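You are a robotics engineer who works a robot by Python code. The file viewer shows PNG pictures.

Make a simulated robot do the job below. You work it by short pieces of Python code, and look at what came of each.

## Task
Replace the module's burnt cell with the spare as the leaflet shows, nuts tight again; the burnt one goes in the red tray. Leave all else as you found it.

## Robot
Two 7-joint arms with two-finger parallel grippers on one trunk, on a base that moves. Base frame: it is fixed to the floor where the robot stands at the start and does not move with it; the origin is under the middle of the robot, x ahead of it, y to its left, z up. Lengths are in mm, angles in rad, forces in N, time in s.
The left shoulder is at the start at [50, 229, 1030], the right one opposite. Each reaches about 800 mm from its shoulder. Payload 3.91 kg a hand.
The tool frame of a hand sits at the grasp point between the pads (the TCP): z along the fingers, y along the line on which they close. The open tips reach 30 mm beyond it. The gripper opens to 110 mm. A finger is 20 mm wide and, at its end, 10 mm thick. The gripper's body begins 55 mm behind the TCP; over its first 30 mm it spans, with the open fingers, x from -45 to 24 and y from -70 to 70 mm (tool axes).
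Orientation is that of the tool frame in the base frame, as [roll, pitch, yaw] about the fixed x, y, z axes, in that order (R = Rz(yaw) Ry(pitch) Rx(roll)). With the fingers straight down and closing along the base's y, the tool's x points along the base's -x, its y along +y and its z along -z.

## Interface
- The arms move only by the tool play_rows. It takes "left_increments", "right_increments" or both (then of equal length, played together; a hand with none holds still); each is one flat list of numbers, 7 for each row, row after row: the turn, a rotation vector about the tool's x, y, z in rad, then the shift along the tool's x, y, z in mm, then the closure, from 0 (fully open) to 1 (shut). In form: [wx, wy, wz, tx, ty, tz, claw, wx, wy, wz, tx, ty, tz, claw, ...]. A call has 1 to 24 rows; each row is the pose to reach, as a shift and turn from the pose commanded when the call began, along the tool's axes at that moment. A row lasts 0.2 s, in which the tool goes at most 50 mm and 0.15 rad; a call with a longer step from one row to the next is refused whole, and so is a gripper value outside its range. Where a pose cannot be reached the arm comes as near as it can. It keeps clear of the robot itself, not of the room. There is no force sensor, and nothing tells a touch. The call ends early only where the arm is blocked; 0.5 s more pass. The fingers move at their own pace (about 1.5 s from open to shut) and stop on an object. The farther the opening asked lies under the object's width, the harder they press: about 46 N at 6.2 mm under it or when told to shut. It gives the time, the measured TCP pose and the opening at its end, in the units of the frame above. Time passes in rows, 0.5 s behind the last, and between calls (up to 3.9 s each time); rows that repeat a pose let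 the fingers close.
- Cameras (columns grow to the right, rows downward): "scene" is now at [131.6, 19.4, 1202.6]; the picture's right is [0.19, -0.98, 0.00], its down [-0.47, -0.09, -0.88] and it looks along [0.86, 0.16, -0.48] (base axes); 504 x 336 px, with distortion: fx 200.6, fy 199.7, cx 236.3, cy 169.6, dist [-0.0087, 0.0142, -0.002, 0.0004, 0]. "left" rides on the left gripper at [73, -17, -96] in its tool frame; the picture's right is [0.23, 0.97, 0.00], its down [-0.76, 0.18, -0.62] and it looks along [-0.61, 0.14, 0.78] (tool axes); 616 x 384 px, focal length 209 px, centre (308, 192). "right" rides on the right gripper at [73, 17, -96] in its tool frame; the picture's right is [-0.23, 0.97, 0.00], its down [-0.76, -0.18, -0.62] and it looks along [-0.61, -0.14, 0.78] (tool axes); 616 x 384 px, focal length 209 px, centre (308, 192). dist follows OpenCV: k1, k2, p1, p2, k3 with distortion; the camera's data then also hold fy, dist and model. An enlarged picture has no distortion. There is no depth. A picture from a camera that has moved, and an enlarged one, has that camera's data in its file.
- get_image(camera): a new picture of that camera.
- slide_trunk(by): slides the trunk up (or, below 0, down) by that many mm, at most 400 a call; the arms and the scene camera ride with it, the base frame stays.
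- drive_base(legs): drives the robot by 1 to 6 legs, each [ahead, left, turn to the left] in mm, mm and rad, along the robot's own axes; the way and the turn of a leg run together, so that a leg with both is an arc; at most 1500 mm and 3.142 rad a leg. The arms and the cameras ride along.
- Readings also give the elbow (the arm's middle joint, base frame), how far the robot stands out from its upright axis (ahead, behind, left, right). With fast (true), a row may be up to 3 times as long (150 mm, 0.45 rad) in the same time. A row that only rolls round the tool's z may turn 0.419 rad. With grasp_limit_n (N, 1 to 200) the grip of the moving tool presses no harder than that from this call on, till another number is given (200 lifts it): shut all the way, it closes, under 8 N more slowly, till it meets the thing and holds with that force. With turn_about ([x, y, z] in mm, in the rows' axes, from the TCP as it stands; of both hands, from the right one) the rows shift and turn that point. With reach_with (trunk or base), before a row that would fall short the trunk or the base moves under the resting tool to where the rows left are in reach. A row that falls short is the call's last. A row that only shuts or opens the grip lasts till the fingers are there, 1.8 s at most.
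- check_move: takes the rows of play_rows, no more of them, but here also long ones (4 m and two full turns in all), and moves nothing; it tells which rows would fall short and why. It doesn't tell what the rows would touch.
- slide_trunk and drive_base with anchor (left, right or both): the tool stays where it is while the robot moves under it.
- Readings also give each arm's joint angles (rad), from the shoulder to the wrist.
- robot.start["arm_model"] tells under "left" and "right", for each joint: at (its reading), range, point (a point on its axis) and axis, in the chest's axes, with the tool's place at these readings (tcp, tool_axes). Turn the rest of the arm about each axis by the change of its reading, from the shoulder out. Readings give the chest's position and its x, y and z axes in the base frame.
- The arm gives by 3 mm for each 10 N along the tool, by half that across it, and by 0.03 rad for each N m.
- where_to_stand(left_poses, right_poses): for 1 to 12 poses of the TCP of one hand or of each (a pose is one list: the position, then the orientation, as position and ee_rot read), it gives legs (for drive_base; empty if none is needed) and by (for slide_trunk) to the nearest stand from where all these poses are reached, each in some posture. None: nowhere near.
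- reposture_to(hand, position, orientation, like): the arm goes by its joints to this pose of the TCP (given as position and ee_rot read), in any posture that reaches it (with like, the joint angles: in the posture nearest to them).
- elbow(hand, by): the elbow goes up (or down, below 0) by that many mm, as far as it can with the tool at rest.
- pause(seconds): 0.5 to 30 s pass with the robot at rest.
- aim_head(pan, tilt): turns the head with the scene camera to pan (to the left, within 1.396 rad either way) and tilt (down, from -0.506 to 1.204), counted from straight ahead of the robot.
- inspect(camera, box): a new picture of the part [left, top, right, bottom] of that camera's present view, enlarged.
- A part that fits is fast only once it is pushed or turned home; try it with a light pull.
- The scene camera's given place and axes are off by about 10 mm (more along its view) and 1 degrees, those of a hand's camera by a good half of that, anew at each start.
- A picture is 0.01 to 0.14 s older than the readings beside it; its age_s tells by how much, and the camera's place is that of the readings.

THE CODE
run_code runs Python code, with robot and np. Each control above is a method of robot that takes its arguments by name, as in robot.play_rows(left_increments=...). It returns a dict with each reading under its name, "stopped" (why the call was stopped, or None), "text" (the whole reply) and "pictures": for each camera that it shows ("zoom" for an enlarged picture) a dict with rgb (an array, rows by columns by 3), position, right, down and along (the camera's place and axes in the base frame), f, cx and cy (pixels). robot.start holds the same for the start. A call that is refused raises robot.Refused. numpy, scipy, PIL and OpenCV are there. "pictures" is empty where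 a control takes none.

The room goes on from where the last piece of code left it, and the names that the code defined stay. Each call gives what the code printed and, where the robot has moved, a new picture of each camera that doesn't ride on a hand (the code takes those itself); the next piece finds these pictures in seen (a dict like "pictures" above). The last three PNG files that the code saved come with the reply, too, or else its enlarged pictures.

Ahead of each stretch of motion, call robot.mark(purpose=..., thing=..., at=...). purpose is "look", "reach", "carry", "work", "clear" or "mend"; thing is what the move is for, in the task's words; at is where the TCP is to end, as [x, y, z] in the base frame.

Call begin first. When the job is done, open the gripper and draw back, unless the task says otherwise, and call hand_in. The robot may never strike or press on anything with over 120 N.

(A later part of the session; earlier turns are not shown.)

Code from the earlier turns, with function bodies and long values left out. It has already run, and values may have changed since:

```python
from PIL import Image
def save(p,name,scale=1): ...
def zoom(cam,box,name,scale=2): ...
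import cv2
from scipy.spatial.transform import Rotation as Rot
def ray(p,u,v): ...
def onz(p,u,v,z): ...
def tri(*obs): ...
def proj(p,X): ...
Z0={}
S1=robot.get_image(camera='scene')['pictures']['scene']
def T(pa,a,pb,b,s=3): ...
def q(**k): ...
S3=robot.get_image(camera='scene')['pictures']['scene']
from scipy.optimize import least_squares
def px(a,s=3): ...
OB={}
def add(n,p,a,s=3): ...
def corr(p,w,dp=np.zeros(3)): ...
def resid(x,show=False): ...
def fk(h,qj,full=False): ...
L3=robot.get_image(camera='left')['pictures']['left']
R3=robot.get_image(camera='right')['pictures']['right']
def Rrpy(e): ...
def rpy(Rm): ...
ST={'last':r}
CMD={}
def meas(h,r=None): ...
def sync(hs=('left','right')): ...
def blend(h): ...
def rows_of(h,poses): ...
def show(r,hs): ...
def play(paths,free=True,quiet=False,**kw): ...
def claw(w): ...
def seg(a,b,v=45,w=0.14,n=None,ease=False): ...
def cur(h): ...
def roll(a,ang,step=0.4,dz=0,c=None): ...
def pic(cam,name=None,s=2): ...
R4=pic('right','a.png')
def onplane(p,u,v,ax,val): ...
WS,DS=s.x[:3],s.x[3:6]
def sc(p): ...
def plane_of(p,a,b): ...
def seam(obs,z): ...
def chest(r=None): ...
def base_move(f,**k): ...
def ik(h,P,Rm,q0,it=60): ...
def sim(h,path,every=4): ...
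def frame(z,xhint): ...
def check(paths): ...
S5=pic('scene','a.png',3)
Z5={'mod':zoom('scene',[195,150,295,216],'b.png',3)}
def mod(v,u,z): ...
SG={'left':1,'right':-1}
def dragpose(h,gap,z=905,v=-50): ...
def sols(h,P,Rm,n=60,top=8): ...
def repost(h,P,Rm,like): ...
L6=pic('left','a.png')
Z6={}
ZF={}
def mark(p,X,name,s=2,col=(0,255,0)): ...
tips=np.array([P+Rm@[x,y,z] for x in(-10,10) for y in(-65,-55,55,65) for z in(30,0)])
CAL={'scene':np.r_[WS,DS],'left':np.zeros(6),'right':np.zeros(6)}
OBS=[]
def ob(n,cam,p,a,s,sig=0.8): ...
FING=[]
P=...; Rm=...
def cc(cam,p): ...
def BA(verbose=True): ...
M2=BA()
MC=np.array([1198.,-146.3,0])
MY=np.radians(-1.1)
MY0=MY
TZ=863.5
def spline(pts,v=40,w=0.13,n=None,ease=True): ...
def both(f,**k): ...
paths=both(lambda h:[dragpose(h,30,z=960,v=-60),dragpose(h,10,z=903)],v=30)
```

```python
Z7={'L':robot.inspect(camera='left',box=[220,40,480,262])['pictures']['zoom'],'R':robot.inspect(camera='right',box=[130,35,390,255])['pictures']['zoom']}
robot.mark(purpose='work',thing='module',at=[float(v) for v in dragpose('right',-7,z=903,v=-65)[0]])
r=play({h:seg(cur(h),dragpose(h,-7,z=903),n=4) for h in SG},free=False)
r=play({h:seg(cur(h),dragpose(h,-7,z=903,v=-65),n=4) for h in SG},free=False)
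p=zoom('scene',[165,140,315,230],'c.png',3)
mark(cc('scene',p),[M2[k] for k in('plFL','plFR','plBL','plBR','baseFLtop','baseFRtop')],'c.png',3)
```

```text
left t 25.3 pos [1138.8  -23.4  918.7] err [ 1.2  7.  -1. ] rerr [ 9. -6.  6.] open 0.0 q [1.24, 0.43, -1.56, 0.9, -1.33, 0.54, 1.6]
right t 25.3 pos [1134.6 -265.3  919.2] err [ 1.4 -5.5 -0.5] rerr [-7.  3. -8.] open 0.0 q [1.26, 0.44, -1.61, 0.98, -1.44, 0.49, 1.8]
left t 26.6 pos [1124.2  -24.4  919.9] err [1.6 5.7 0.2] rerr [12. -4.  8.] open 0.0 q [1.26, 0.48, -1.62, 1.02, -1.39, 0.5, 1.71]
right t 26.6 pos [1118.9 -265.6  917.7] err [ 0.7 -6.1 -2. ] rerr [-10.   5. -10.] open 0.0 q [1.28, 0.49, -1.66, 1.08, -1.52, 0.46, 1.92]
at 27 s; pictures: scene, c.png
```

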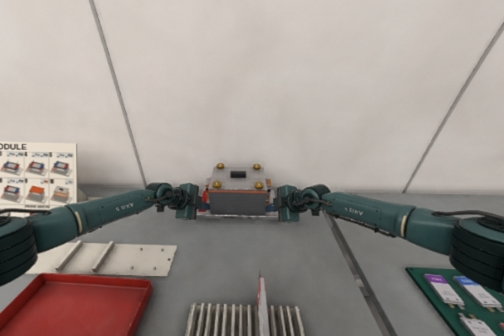

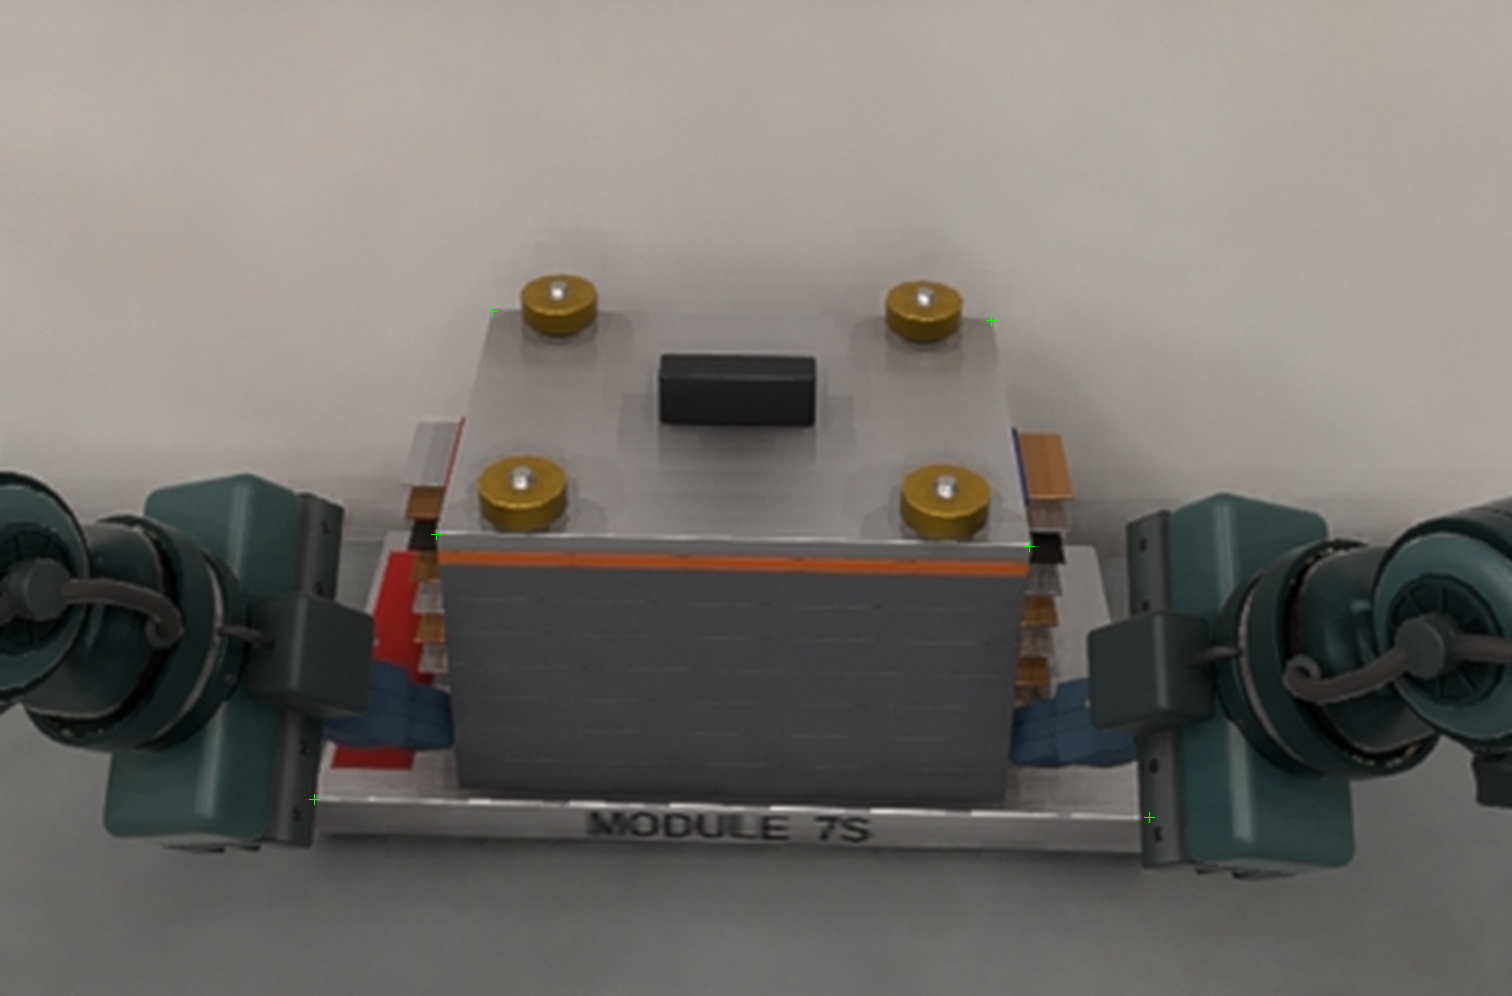

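```python
c5=cc('scene',Z5['mod'])
for n,a,x in (('nut top front',(333,540),1122.5),('nut bottom front',(333,573),1122.5),('nutL',(267,497),1137.5),('nutR',(401,497),1137.5),('handle top front L',(540,342),1191),('handle bot L',(540,411),1191),('handle top front R',(770,345),1191),('rod top',(332,484),1137.5)):
    print(n,onplane(c5,*px(a),0,x))
c0=cc('scene',Z0['mod'])
for n,a,x in (('nut top front',(528,281),1122.5),('nut bottom front',(528,315),1122.5),('boss bottom front',(528,330),1127.5),('nutL',(464,266),1137.5),('nutR',(595,268),1137.5),('rod top',(530,249),1137.5),('bossL',(487,320),1137.5),('bossR',(566,321),1137.5)):
    print(n,onplane(c0,*px(a),0,x))
print(onz(c5,*px((542,311)),1013),onz(c5,*px((768,314)),1013))
def nutpose(h,back=0,w=50,dx=0,dz=0):
    sg=SG[h];N=M2['rodFL' if h=='left' else 'rodFR'].copy();N[2]=995.8
    pit=np.radians(40);ya=np.radians(30)
    hd=np.array([np.cos(ya),-sg*np.sin(ya),0]);d=hd*np.cos(pit)-np.array([0,0,np.sin(pit)])
    Rm=frame(d,[0,0,1]);corner=N+2.5*hd
    return (corner-30*d+10*Rm[:,0]-back*d+np.array([dx,0,dz]),Rm,claw(w))
def way(h):
    a=dragpose(h,22,z=925,v=-85);b=nutpose(h,55,55);b=(b[0]+[0,SG[h]*15,0],b[1],b[2])
    return [a,b,nutpose(h,25,55),nutpose(h,0,50)]
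paths=both(way,v=30)
for h in SG: sim(h,paths[h])
print(len(paths['left']));check({h:v[::2] for h,v in paths.items()})
```

```text
nut top front [1122.5  -77.2 1007.9]
nut bottom front [1122.5  -76.8  999. ]
nutL [1137.5  -61.2 1008.5]
nutR [1137.5  -90.9 1008.9]
handle top front L [1191.  -119.8 1015.8]
handle bot L [1191.  -119.6  996.4]
handle top front R [1191.  -173.9 1015.5]
rod top [1137.5  -75.8 1012.2]
nut top front [1122.5  -73.5 1006.3]
nut bottom front [1122.5  -74.6  998.6]
boss bottom front [1127.5  -75.6  994.2]
nutL [1137.5  -59.9 1006.2]
nutR [1137.5  -89.7 1007. ]
rod top [1137.5  -74.4 1010.7]
bossL [1137.5  -67.   994. ]
bossR [1137.5  -85.   994.6]
[1209.4 -119.6 1013. ] [1208.9 -174.  1013. ]
left 0 [1116.   -19.8  926.4] [1.27, 0.53, -1.62, 1.09, -1.4, 0.5, 1.74] elb [ 769.4  218.4 1148.4] 
left 4 [1099.7   -1.   960.1] [1.36, 0.64, -1.67, 1.27, -1.5, 0.52, 1.71] elb [ 758.   248.9 1174.2] 
left 8 [1093.8   -3.7 1000.6] [1.48, 0.67, -1.73, 1.39, -1.66, 0.57, 1.47] elb [ 757.   257.3 1203.7] 
left 12 [1090.2  -11.4 1036.9] [1.58, 0.68, -1.79, 1.49, -1.81, 0.6, 1.15] elb [ 756.9  259.6 1230. ] 
left 16 [1088.9  -24.3 1055.9] [1.66, 0.67, -1.85, 1.54, -1.94, 0.57, 0.84] elb [ 759.1  255.6 1247.6] 
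left 20 [1107.6  -57.6 1039.9] [1.63, 0.54, -1.89, 1.44, -2.03, 0.52, 0.71] elb [ 779.4  223.  1241.6] 
left 22 [1125.3  -68.1 1022.7] [1.59, 0.47, -1.89, 1.32, -1.99, 0.48, 0.66] elb [ 789.6  202.2 1230.9] 
right 0 [1111.1 -269.6  926.5] [1.3, 0.54, -1.68, 1.16, -1.55, 0.45, 1.96] elb [ 773.5 -520.8 1154.3] 
right 4 [1094.9 -287.9  960.3] [1.38, 0.65, -1.72, 1.33, -1.64, 0.49, 1.91] elb [ 762.6 -549.8 1180.2] 
right 8 [1090.5 -285.3 1000.8] [1.5, 0.67, -1.77, 1.43, -1.76, 0.55, 1.62] elb [ 762.5 -556.  1210. ] 
right 12 [1087.8 -278.  1036.9] [1.62, 0.67, -1.84, 1.52, -1.87, 0.58, 1.27] elb [ 763.1 -556.3 1238.1] 
right 16 [1086.9 -265.6 1055.9] [1.7, 0.65, -1.92, 1.56, -1.99, 0.55, 0.94] elb [ 765.7 -550.5 1258. ] 
right 20 [1105.4 -232.7 1040.1] [1.67, 0.52, -1.95, 1.45, -2.06, 0.5, 0.81] elb [ 785.5 -516.7 1252.6] 
right 22 [1123.3 -222.  1022.7] [1.63, 0.45, -1.96, 1.33, -2.02, 0.46, 0.76] elb [ 795.5 -495.7 1241.4] 
23
every row is in reach
at 27 s; pictures: scene
```

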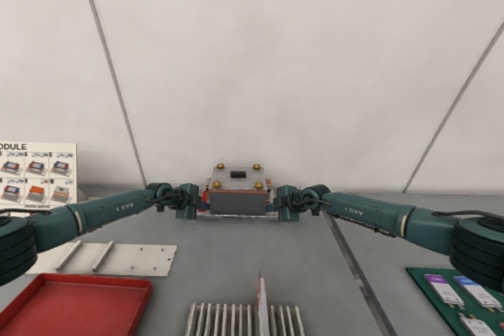

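```python
def boxpts(lo,hi,st=5):
    ax=[np.linspace(l,h_,max(2,int(np.ceil((h_-l)/st))+1)) for l,h_ in zip(lo,hi)]
    G=np.stack(np.meshgrid(*ax,indexing='ij'),-1).reshape(-1,3)
    return G[((G==lo)|(G==hi)).any(1)]
def handpts(h,w):
    out={}
    f=[]
    for s_ in(1,-1):
        a=np.r_[boxpts([-10,0,2],[10,10,30],4),boxpts([-11.5,0,-55],[11.5,15,4],5)];a[:,1]=s_*(a[:,1]+w/2);f.append(a)
    out['fingers']=np.concatenate(f)
    out['body']=np.r_[boxpts([-24,-72,-110],[24,72,-55],8),boxpts([-46,-22,-95],[-20,22,-55],8),boxpts([-42,-42,-200],[42,42,-110],12)]
    cy=-17 if h=='left' else 17
    out['cam']=boxpts([55,cy-24,-135],[105,cy+24,-80],8)
    return out
def sdbox(Q,c,yaw,half):
    q_=Rot.from_rotvec([0,0,-yaw]).apply(Q-c);d=np.abs(q_)-half
    return np.linalg.norm(np.maximum(d,0),axis=1)+np.minimum(d.max(1),0)
def obstacles(top=994,nuts=True):
    O={'table':(np.array([950,0,TZ-15]),0,np.array([350,1500,15])),'wall':(np.array([1365,0,1200]),MY0,np.array([50,1500,600])),
     'stack':(mod(0,0,(879+top)/2),MY,np.array([72.3,97.8,(top-879)/2])),'base':(mod(0,0,871),MY,np.array([78,149,8])),
     'rack':(np.array([756,-158,882]),MY0,np.array([70,128,19])),'tray':(np.array([802,217,882]),-0.063,np.array([79,144,19])),
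     'leaflet':(np.array([1110,585,1010]),0,np.array([70,210,150]))}
    if SPARE_IN: O['spare']=(np.array([758,-199,919]),-0.024,np.array([85,6,49]));O['sparetabs']=(np.array([758,-199,919]),-0.024,np.array([121,2,22]))
    if top>990: O['handle']=(mod(0,0,1004),MY,np.array([7,27,10]))
    return O
SPARE_IN=True
def clear(paths,O=None,lim=12,skip=()):
    O=O or obstacles();res={}
    for h,path in paths.items():
        for i,(P,Rm,c) in enumerate(path):
            for part,Q in handpts(h,110*(1-c)).items():
                Q=Q@Rm.T+P
                for n,o in O.items():
                    if n in skip: continue
                    d=sdbox(Q,*o).min()
                    if d<res.get((h,part,n),(lim,))[0]: res[(h,part,n)]=(round(float(d),1),i)
    from scipy.spatial import cKDTree
    n=max(len(v) for v in paths.values())
    for i in range(n):
        Qs=[]
        for h in SG:
            P,Rm,c=paths[h][min(i,len(paths[h])-1)] if h in paths else cur(h)
            Qs.append(np.concatenate(list(handpts(h,110*(1-c)).values()))@Rm.T+P)
        d=cKDTree(Qs[0]).query(Qs[1])[0].min()
        if d<res.get('hands',(40,))[0]: res['hands']=(round(float(d),1),i)
    print('clearance',res);return res
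clear(paths)
robot.mark(purpose='reach',thing='module',at=[float(v) for v in paths['right'][-1][0]])
r=play(paths)
pic('left','a.png');pic('right','b.png');zoom('scene',[165,130,315,220],'c.png',3);
```

```text
clearance {('left', 'fingers', 'stack'): (1.8, 22), ('right', 'fingers', 'stack'): (1.8, 22)}
left t 32.0 pos [1125.3  -68.4 1021.9] err [ 0.  -0.3 -0.8] rerr [ 3.  3. -2.] open 50.0 q [1.6, 0.46, -1.9, 1.31, -1.96, 0.48, 0.64]
right t 32.0 pos [1123.3 -222.3 1022.5] err [ 0.  -0.3 -0.2] rerr [-2.  2. -1.] open 49.6 q [1.66, 0.44, -2.0, 1.32, -1.99, 0.44, 0.77]
at 32 s; pictures: scene, a.png, b.png, c.png
```

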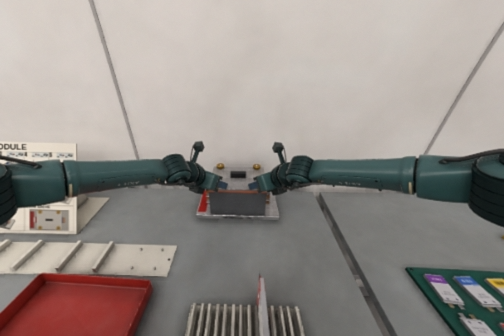

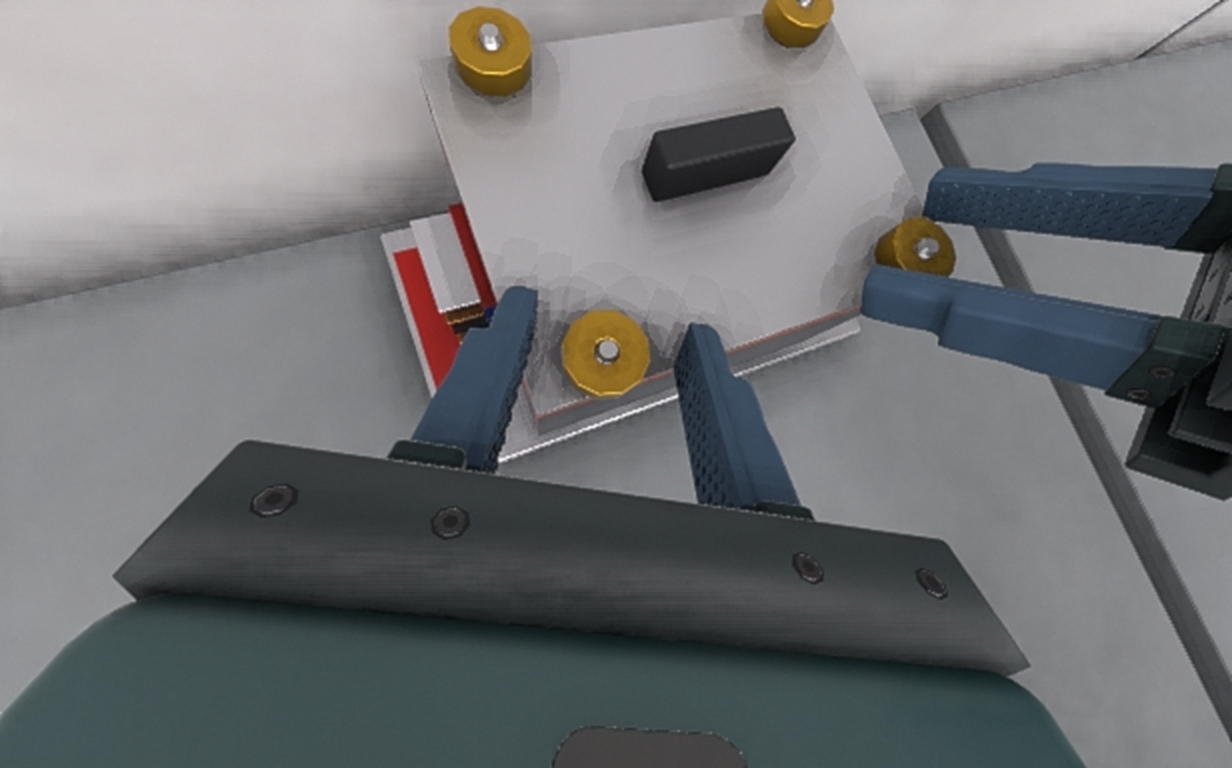

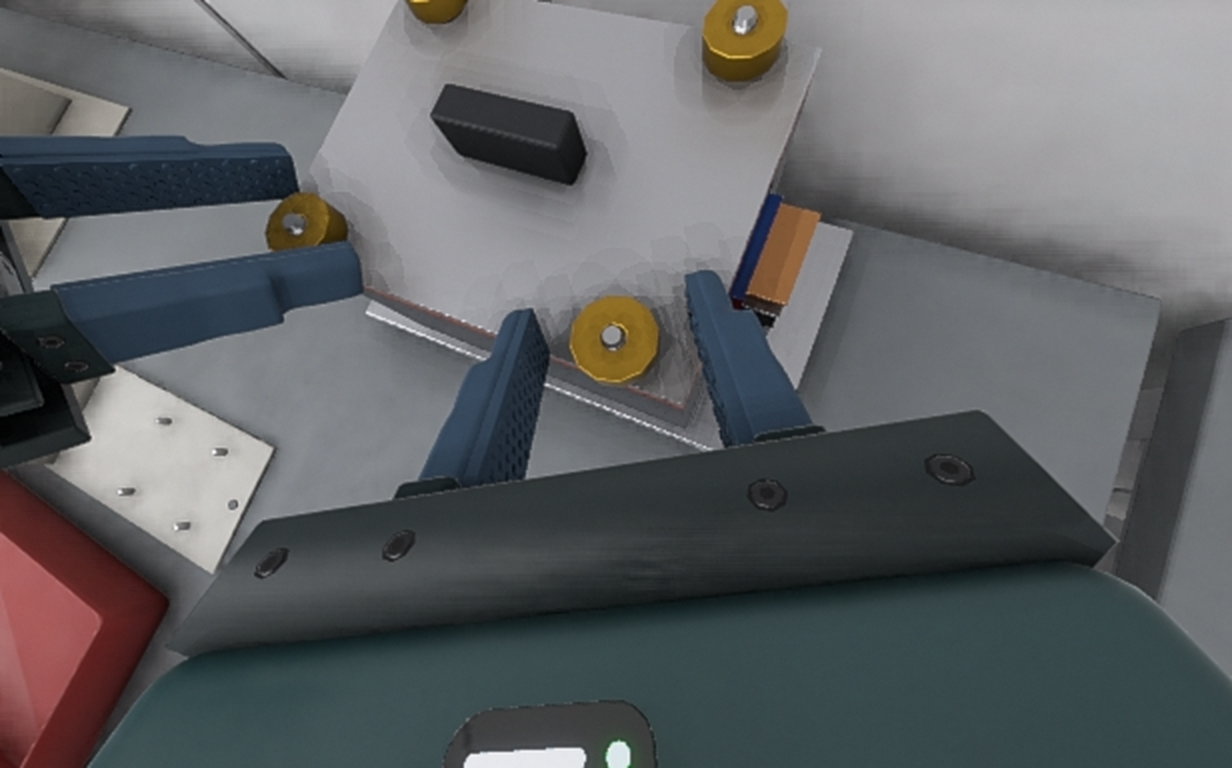

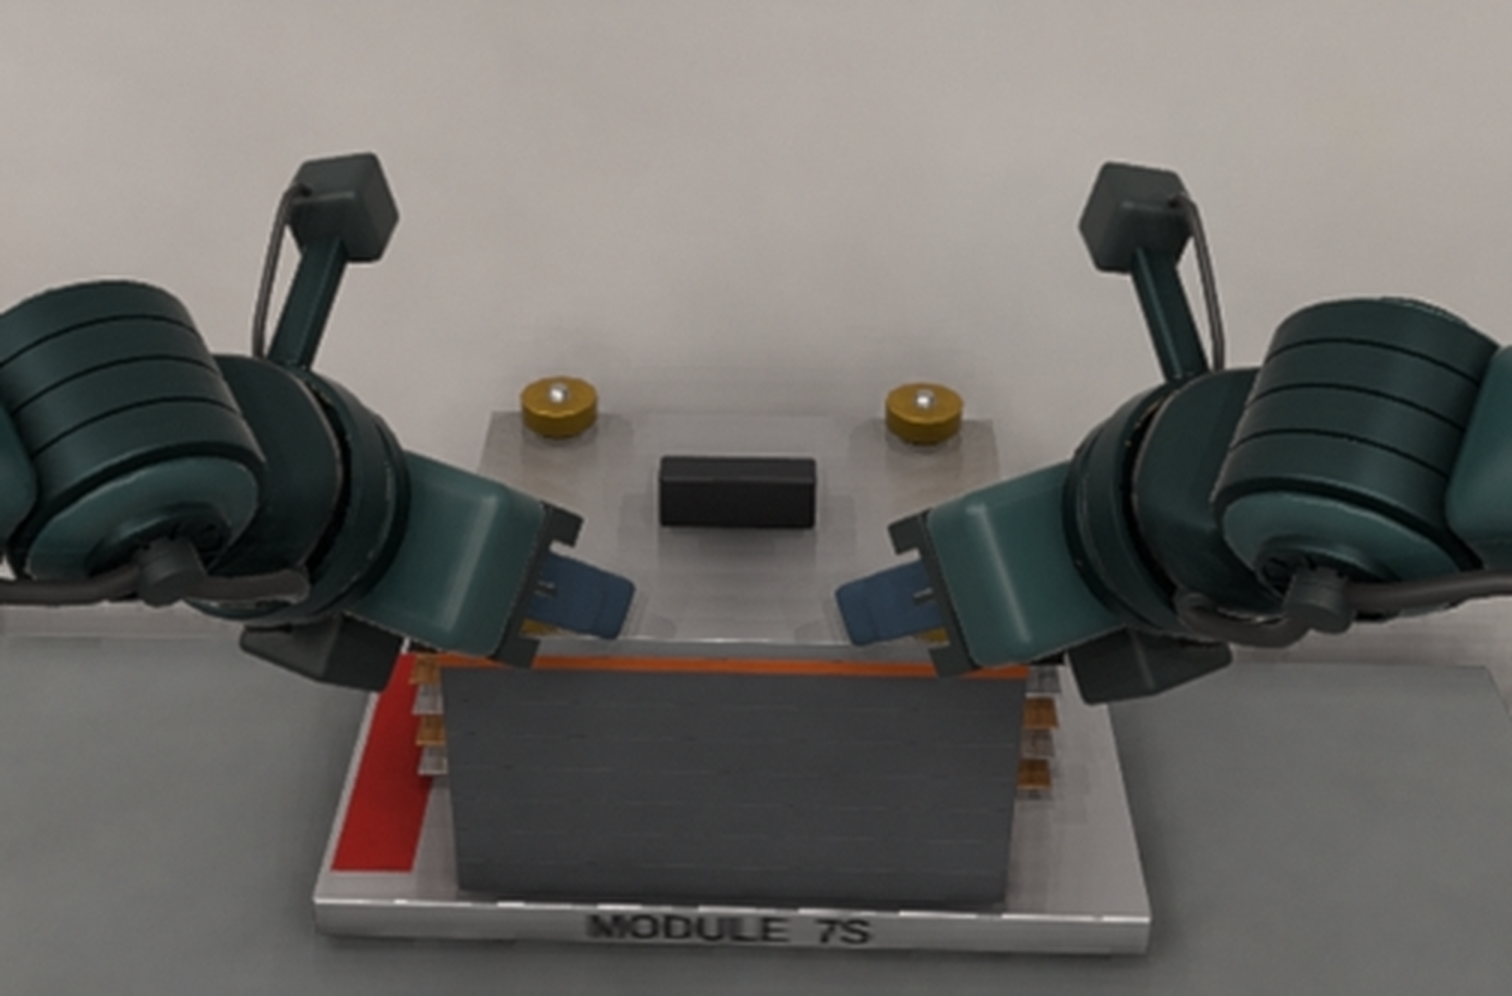

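```python
Z8={'L':robot.inspect(camera='left',box=[180,0,540,225])['pictures']['zoom'],'R':robot.inspect(camera='right',box=[100,0,460,225])['pictures']['zoom']}
save(Z8['L'],'a.png',2.5);save(Z8['R'],'b.png',2.5)
def sh(a,d,c=None): return (a[0]+np.array(d,float),a[1],a[2] if c is None else c)
robot.mark(purpose='work',thing='module',at=[float(v) for v in cur('right')[0]+[0,0,7]])
r=play({h:[sh(cur(h),[0,0,0],1.0)] for h in SG},free=False)
r=play({h:seg(cur(h),sh(cur(h),[-2,0,7]),n=3) for h in SG},free=False)
p=zoom('scene',[165,130,315,220],'c.png',3)
mark(cc('scene',p),[M2[k] for k in('plFL','plFR','plBL','plBR','baseFLtop','baseFRtop')],'c.png',3)
```

```text
left t 33.2 pos [1125.5  -68.1 1022.3] err [ 0.2  0.1 -0.2] rerr [3. 1. 2.] open 27.5 q [1.6, 0.46, -1.9, 1.31, -1.96, 0.48, 0.65]
right t 33.2 pos [1123.1 -221.9 1023. ] err [-0.2  0.2  0.3] rerr [-2.  1. -1.] open 27.9 q [1.66, 0.44, -2.0, 1.32, -1.99, 0.44, 0.77]
left t 34.1 pos [1125.9  -67.8 1023.6] err [ 2.6  0.4 -5.9] rerr [9. 8. 3.] open 27.5 q [1.6, 0.46, -1.9, 1.32, -1.97, 0.49, 0.66]
right t 34.1 pos [1123.4 -221.1 1023.4] err [ 2.1  1.  -6.3] rerr [-8.  8. -1.] open 27.9 q [1.66, 0.44, -2.0, 1.34, -1.99, 0.46, 0.77]
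at 34 s; pictures: scene, a.png, b.png, c.png
```

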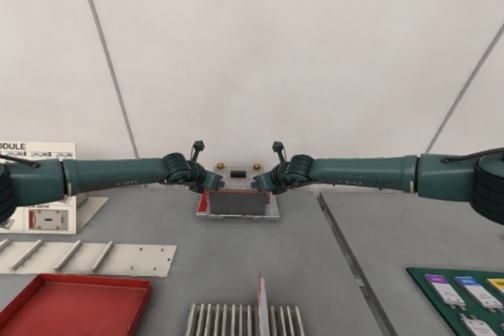

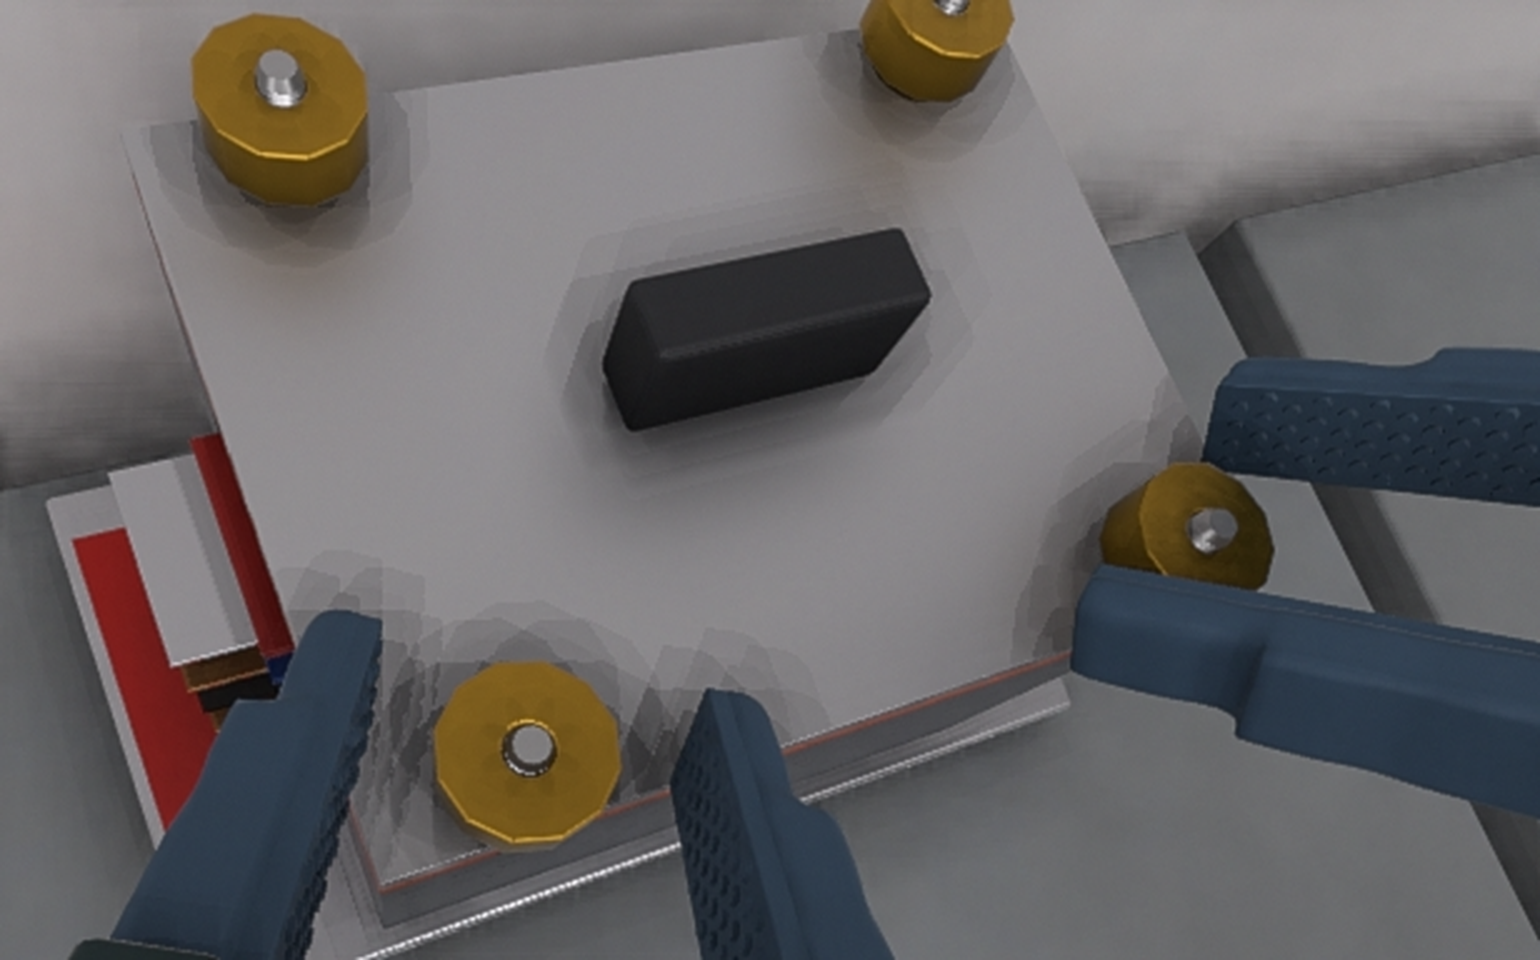

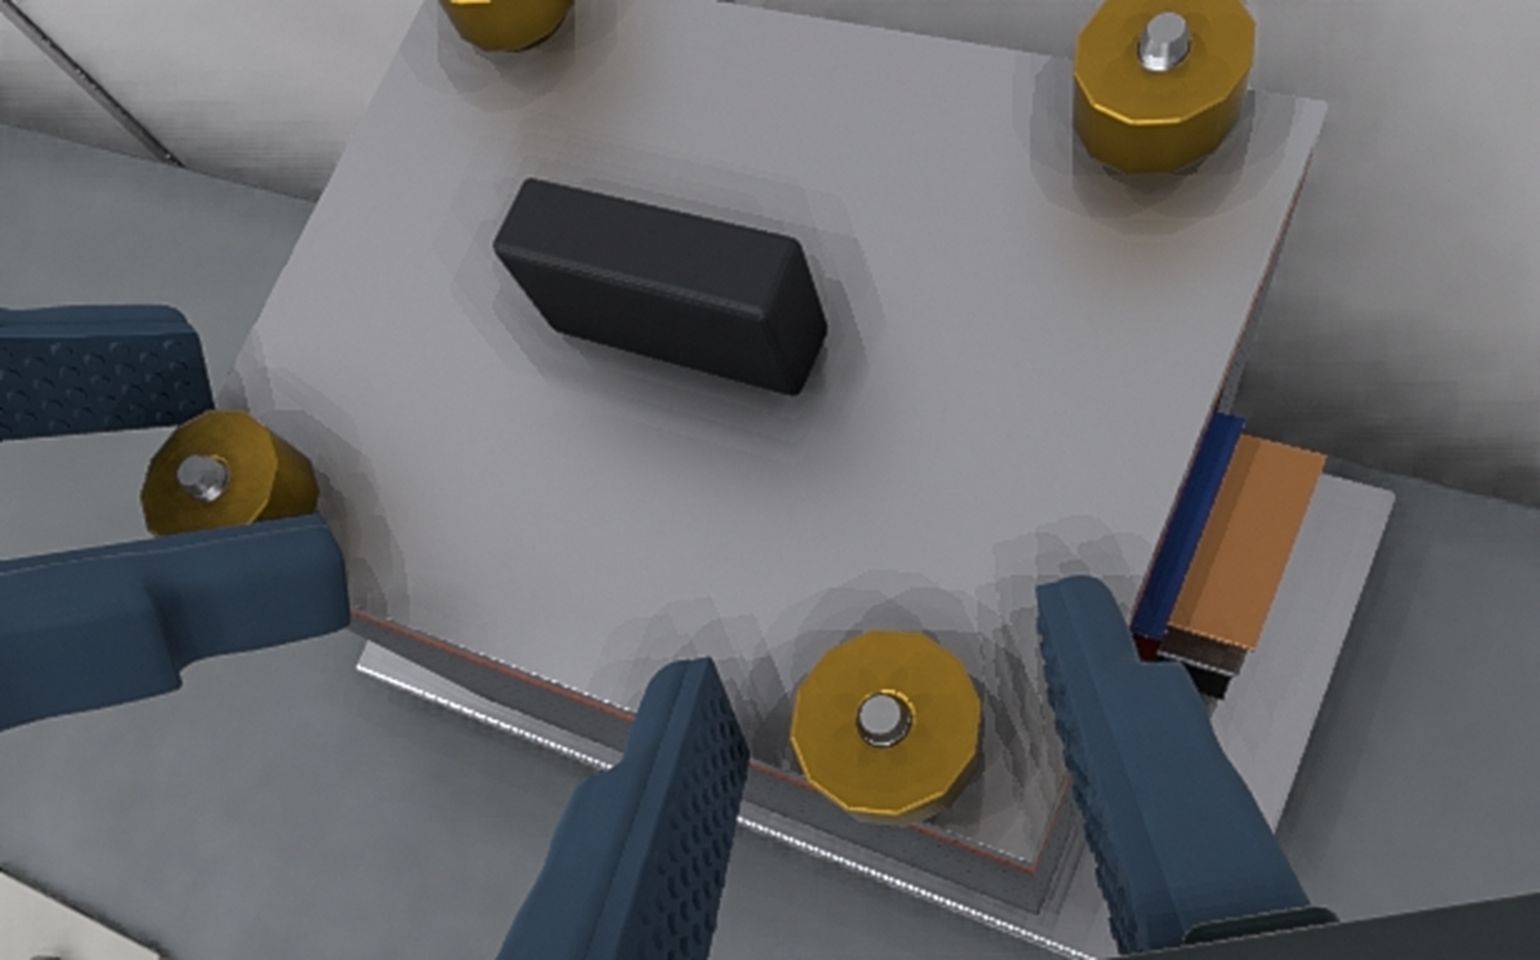

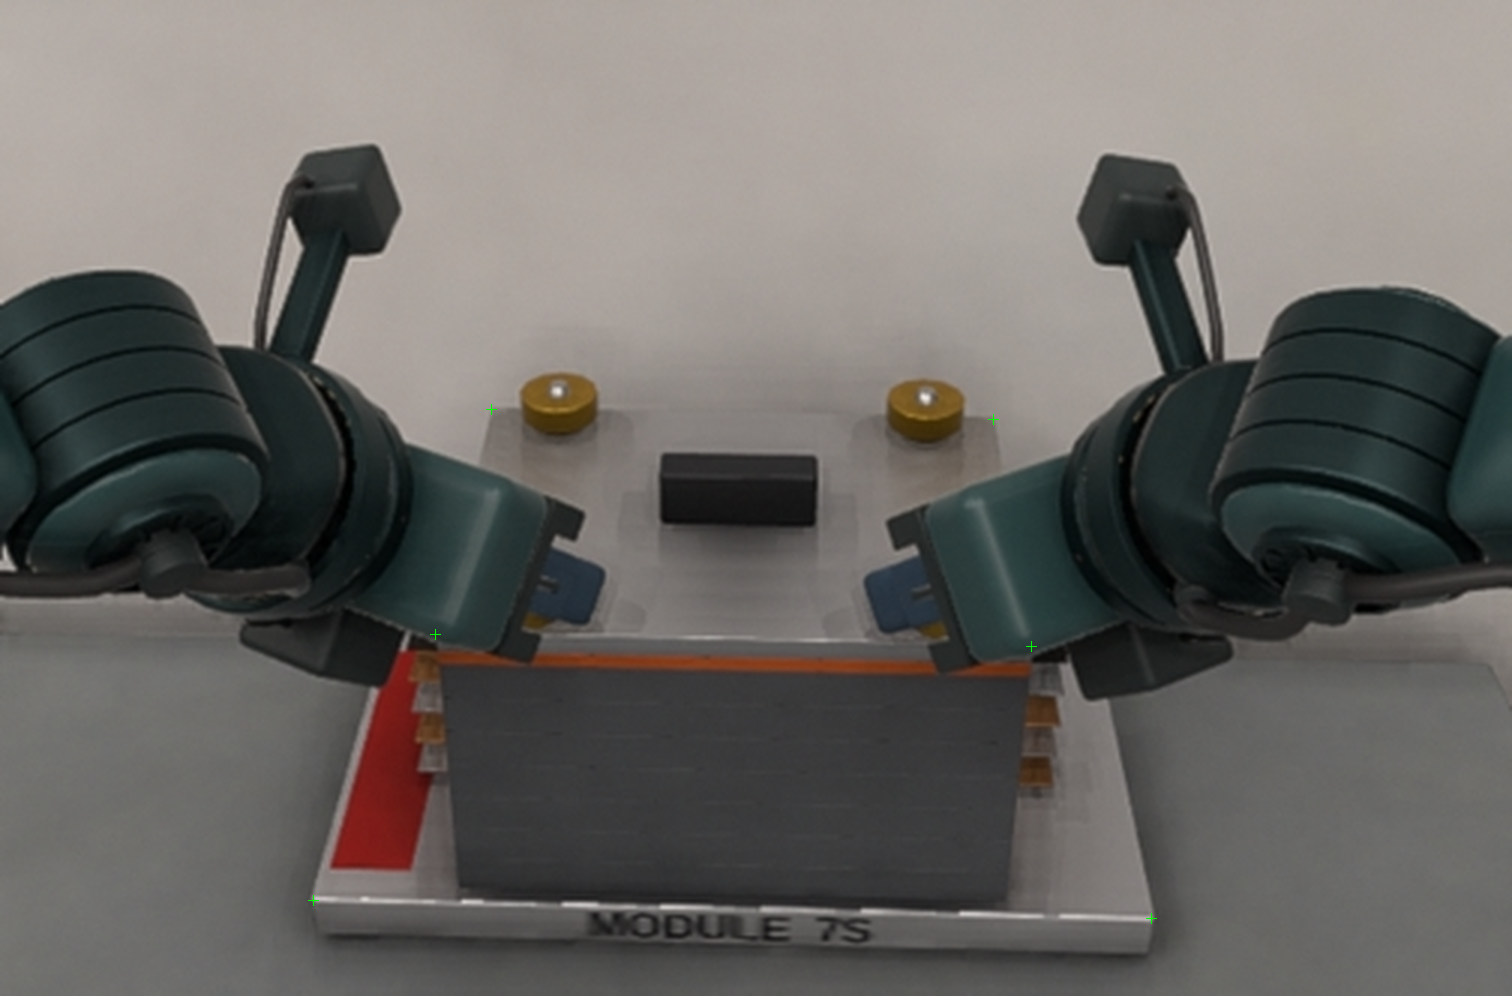

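```python
def seam2(obs,z):
    A=[];b=[]
    for cam,p,a,c,s_ in obs:
        o,n=plane_of(cc(cam,p),px(a,s_),px(c,s_));A.append(n[:2]);b.append(n@o-n[2]*z)
    x=np.linalg.lstsq(np.array(A),np.array(b),rcond=None)[0];return x,np.array(A)@x-b
print(seam2([('scene',S1,(703,10),(702,460),3),('scene',S3,(402,140),(485,512),3),('scene',S5,(317,140),(438,560),3),('right',ZF['R'],(716,446),(447,888),2.5),('right',Z8['R'],(6,0),(178,163),2.5)],950))
print(seam2([('scene',S1,(1420,350),(1311,517),3),('scene',S3,(1320,232),(1172,525),3),('scene',S5,(1405,240),(1213,575),3),('left',L6,(588,365),(665,497),2)],950))
print(onz(cc('left',Z8['L']),*px((0,490),2.5),TZ),onz(cc('left',Z8['L']),*px((1186,232),2.5),TZ))
```

```text
(array([1325.8,  273.6]), array([-0.8,  0.2,  1. ,  3.2,  2.6]))
(array([1309.7, -881.6]), array([ 1.5, -1.1, -0.6, -0.3]))
[1296.    15.1  863.5] [1286.2 -464.9  863.5]
at 34 s; pictures: none, as the robot has not moved
```

```python
r=play({h:seg(cur(h),sh(cur(h),[5,0,-2]),n=2) for h in SG},free=False)
p=zoom('scene',[165,130,315,220],'c.png',3)
mark(cc('scene',p),[M2[k] for k in('plFL','plFR','plBL','plBR','baseFLtop','baseFRtop')],'c.png',3)
```

```text
left t 34.9 pos [1126.8  -67.8 1023.1] err [-1.5  0.4 -4.4] rerr [ 7. 16.  7.] open 27.2 q [1.6, 0.45, -1.9, 1.3, -1.94, 0.49, 0.64]
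right t 34.9 pos [1123.6 -221.1 1023.5] err [-2.7  1.  -4.2] rerr [-9. 16.  0.] open 27.9 q [1.66, 0.43, -2.0, 1.32, -1.96, 0.45, 0.74]
at 35 s; pictures: scene, c.png
```

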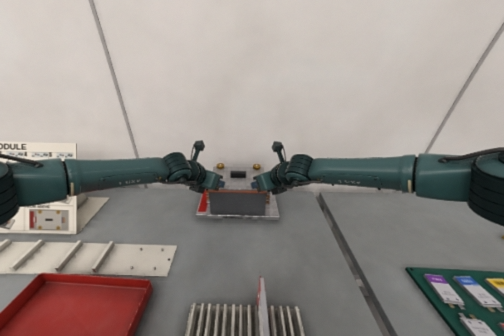

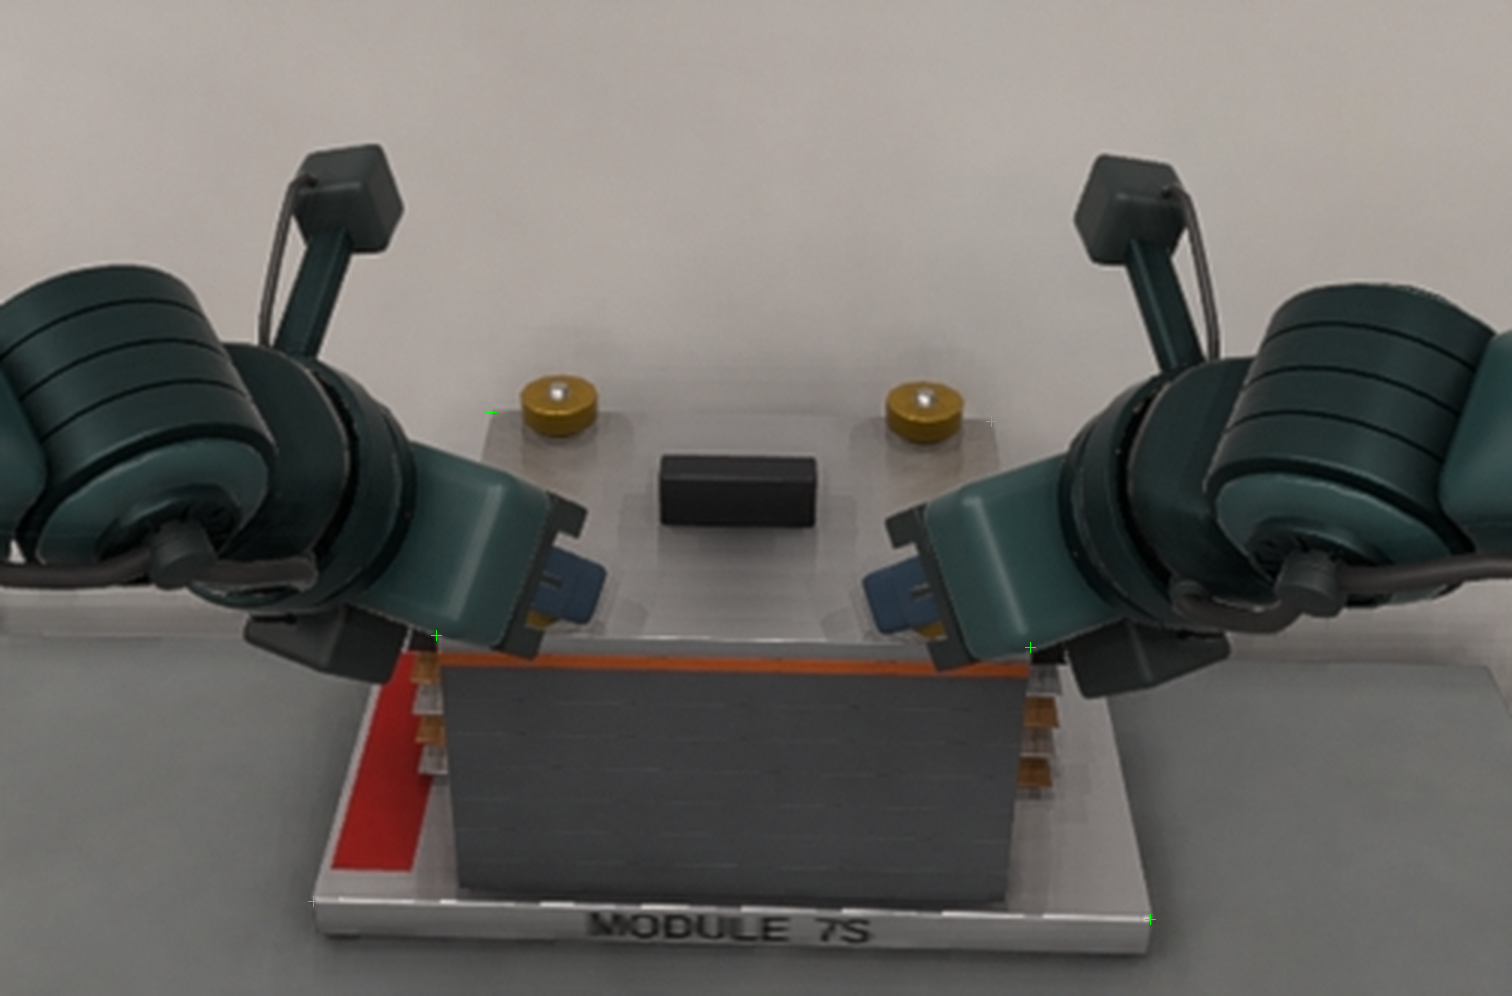

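```python
import time
print(onz(cc('right',R4),*px((380,184),2),TZ),onz(cc('left',L3),*px((590,2),2),TZ),onz(cc('right',R4),*px((0,96),2),TZ))
robot.mark(purpose='clear',thing='module',at=[1070,-255,1085])
r=play({h:[sh(cur(h),[-3,0,-4.5]),sh(cur(h),[-3,0,-4.5],claw(50))] for h in SG},free=False)
a=cur('left');b=cur('right')
paths={'left':spline([a,sh(a,-40*a[1][:,2]),(np.array([900,90,1110.]),frame([0.6,-0.25,-0.75],[0,0,1]),claw(50))],n=10),
       'right':spline([b,sh(b,-30*b[1][:,2]),(np.array([1080,-235,1085.]),frame([0.45,0.15,-0.88],[0,0,1]),claw(50))],n=10)}
clear(paths)
r=play(paths)
```

```text
[ 602.7 -117.5  863.5] [601.5 -16.9 863.5] [605.9 267.5 863.5]
left t 36.0 pos [1125.2  -68.  1023. ] err [-0.1  0.2 -0. ] rerr [-3. -2. -3.] open 50.1 q [1.59, 0.46, -1.89, 1.31, -1.97, 0.47, 0.65]
right t 36.0 pos [1122.9 -221.5 1023.5] err [-0.4  0.6  0.3] rerr [ 2. -5. -2.] open 49.9 q [1.65, 0.44, -1.99, 1.33, -2.02, 0.44, 0.78]
clearance {('right', 'fingers', 'stack'): (8.8, 0)}
left t 38.6 pos [ 900.9   89.5 1110. ] err [ 0.9 -0.5  0. ] rerr [ 1. -4. -1.] open 50.1 q [1.96, 1.3, -1.9, 2.29, -1.91, 0.96, 0.72]
right t 38.6 pos [1080.1 -234.8 1084.4] err [ 0.1  0.2 -0.6] rerr [-1.  1.  1.] open 49.9 q [1.84, 0.39, -1.94, 1.34, -1.57, 0.98, 0.68]
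at 39 s; pictures: scene
```

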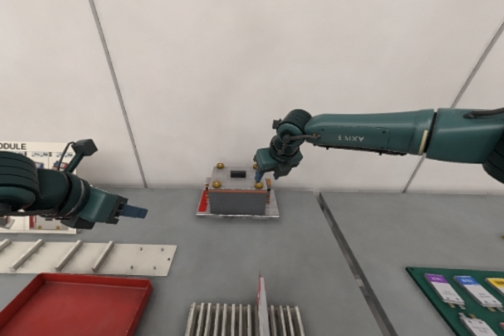

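```python
robot.mark(purpose='reach',thing='nuts',at=[1080,-235,1085])
keep=CMD['right']
r=base_move(robot.drive_base,legs=[[-65,70,0],[0,0,1.047]],anchor='right')
print(r['text']);sync()
r=robot.aim_head(pan=-1.1,tilt=0.55);ST['last']=r
pic('scene','a.png',3);pic('right','b.png');
```

```text
t 49.6 chest [ 387.6  -81.6 1229.9] [0.0001, 0.0001, 1.0498] [387.8, -81.3, 1.049]
left t 49.6 pos [ 403.8  426.6 1110.7] err [2.  0.8 0.1] rerr [ 1.  1. -1.] open 50.1 q [1.97, 1.3, -1.92, 2.28, -1.91, 0.95, 0.72]
right t 49.6 pos [1078.2 -236.5 1085.1] err [ 305.2 -654.5   -0.4] rerr [    4.    -2. -1045.] open 49.9 q [2.15, 2.25, -1.67, 1.85, -1.97, 1.52, 0.26]
time_s: 49.6
left_position: [403.8, 426.6, 1110.7]
left_ee_rot: [-3.139, -0.715, 0.647]
left_opening: 50.1
left_joint angles: [1.97, 1.297, -1.916, 2.285, -1.913, 0.951, 0.719]
left_elbow: [5.4, 304.1, 1261.4]
right_position: [1078.2, -236.5, 1085.1]
right_ee_rot: [-3.141, -0.498, 0.321]
right_opening: 49.9
right_joint angles: [2.15, 2.25, -1.674, 1.852, -1.972, 1.525, 0.265]
right_elbow: [757.0, -409.4, 1130.7]
trunk travel left (down, up): [-450.0, 53.0]
robot x, y, heading: [387.8, -81.3, 1.049]
stands out: [486.0, 295.0, 587.0, 720.0]
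chest position: [387.6, -81.6, 1229.9]
chest axes: [[0.4977, 0.8673, 0.0], [-0.8673, 0.4977, 0.0001], [0.0001, 0.0, 1.0]]
head pan, tilt: [0.0, 0.55]
at 51 s; pictures: scene, a.png, b.png
```

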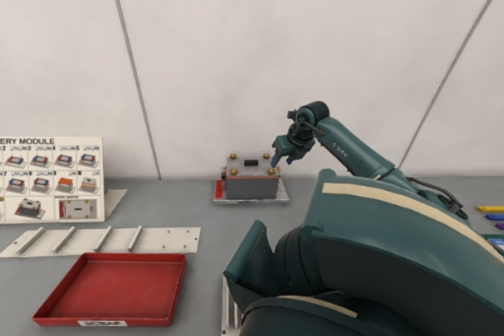

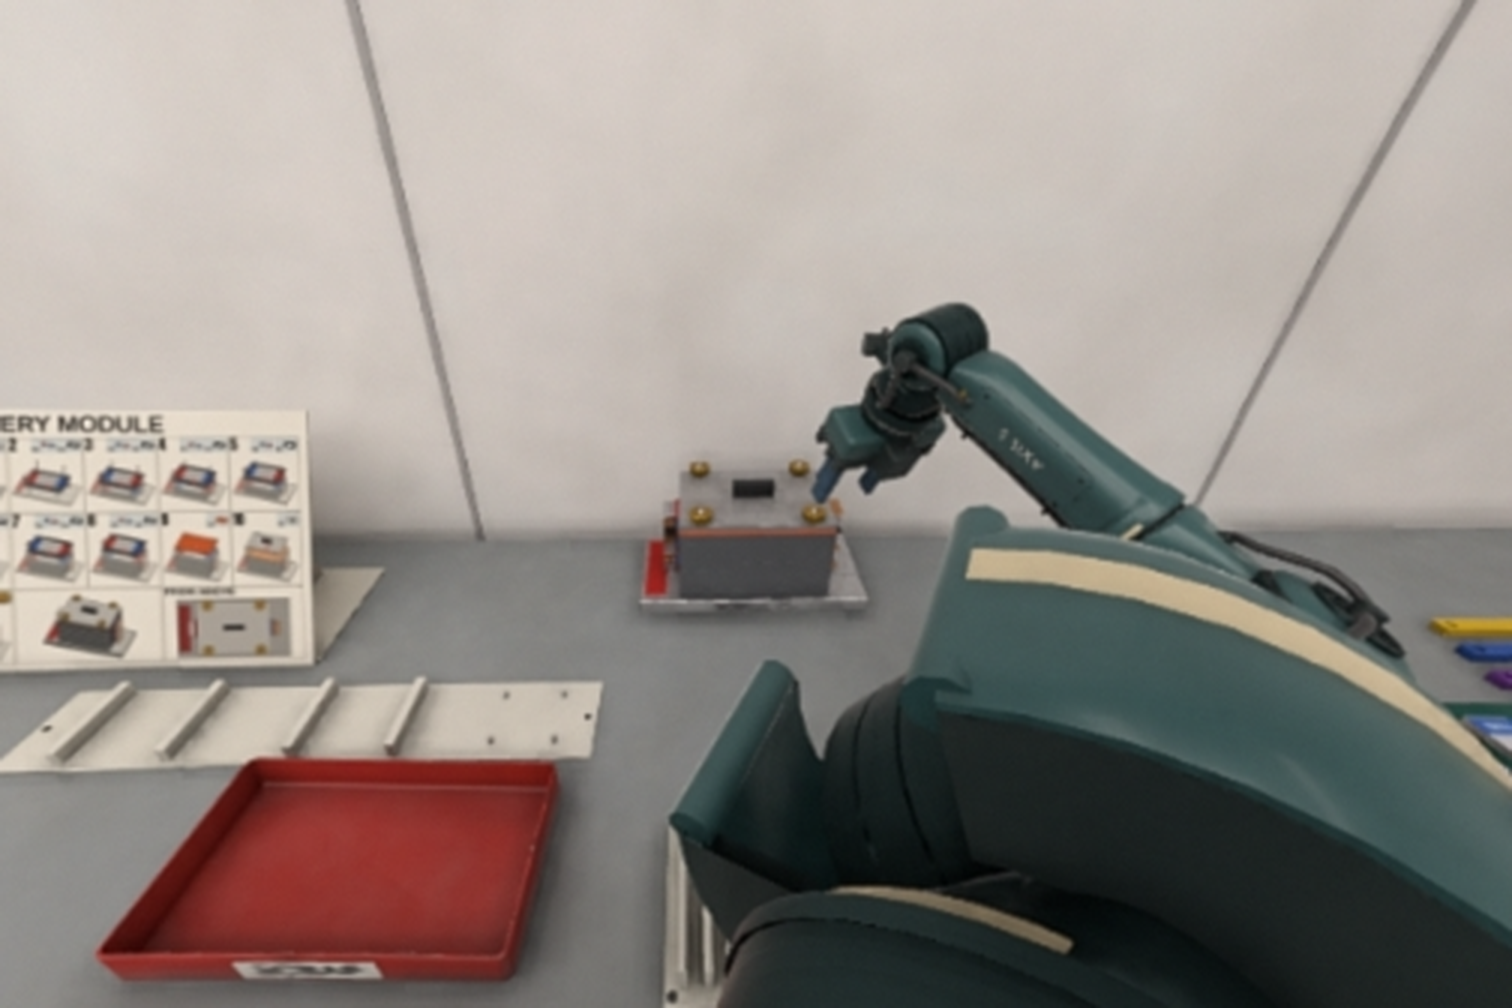

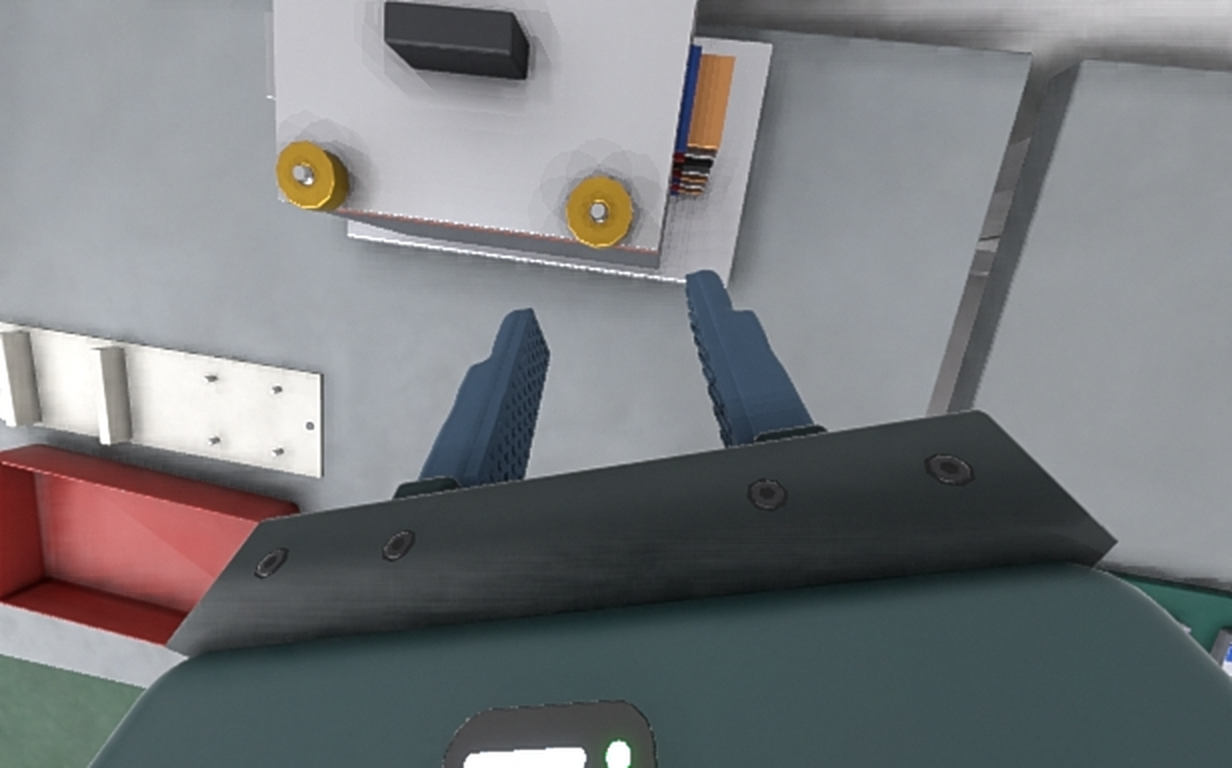

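```python
Z9={'R':zoom('right',[120,0,400,175],'a.png',2.5)}
Z9['S']=zoom('scene',[205,145,295,205],'b.png',3)
```

```text
at 51 s; pictures: a.png, b.png
```

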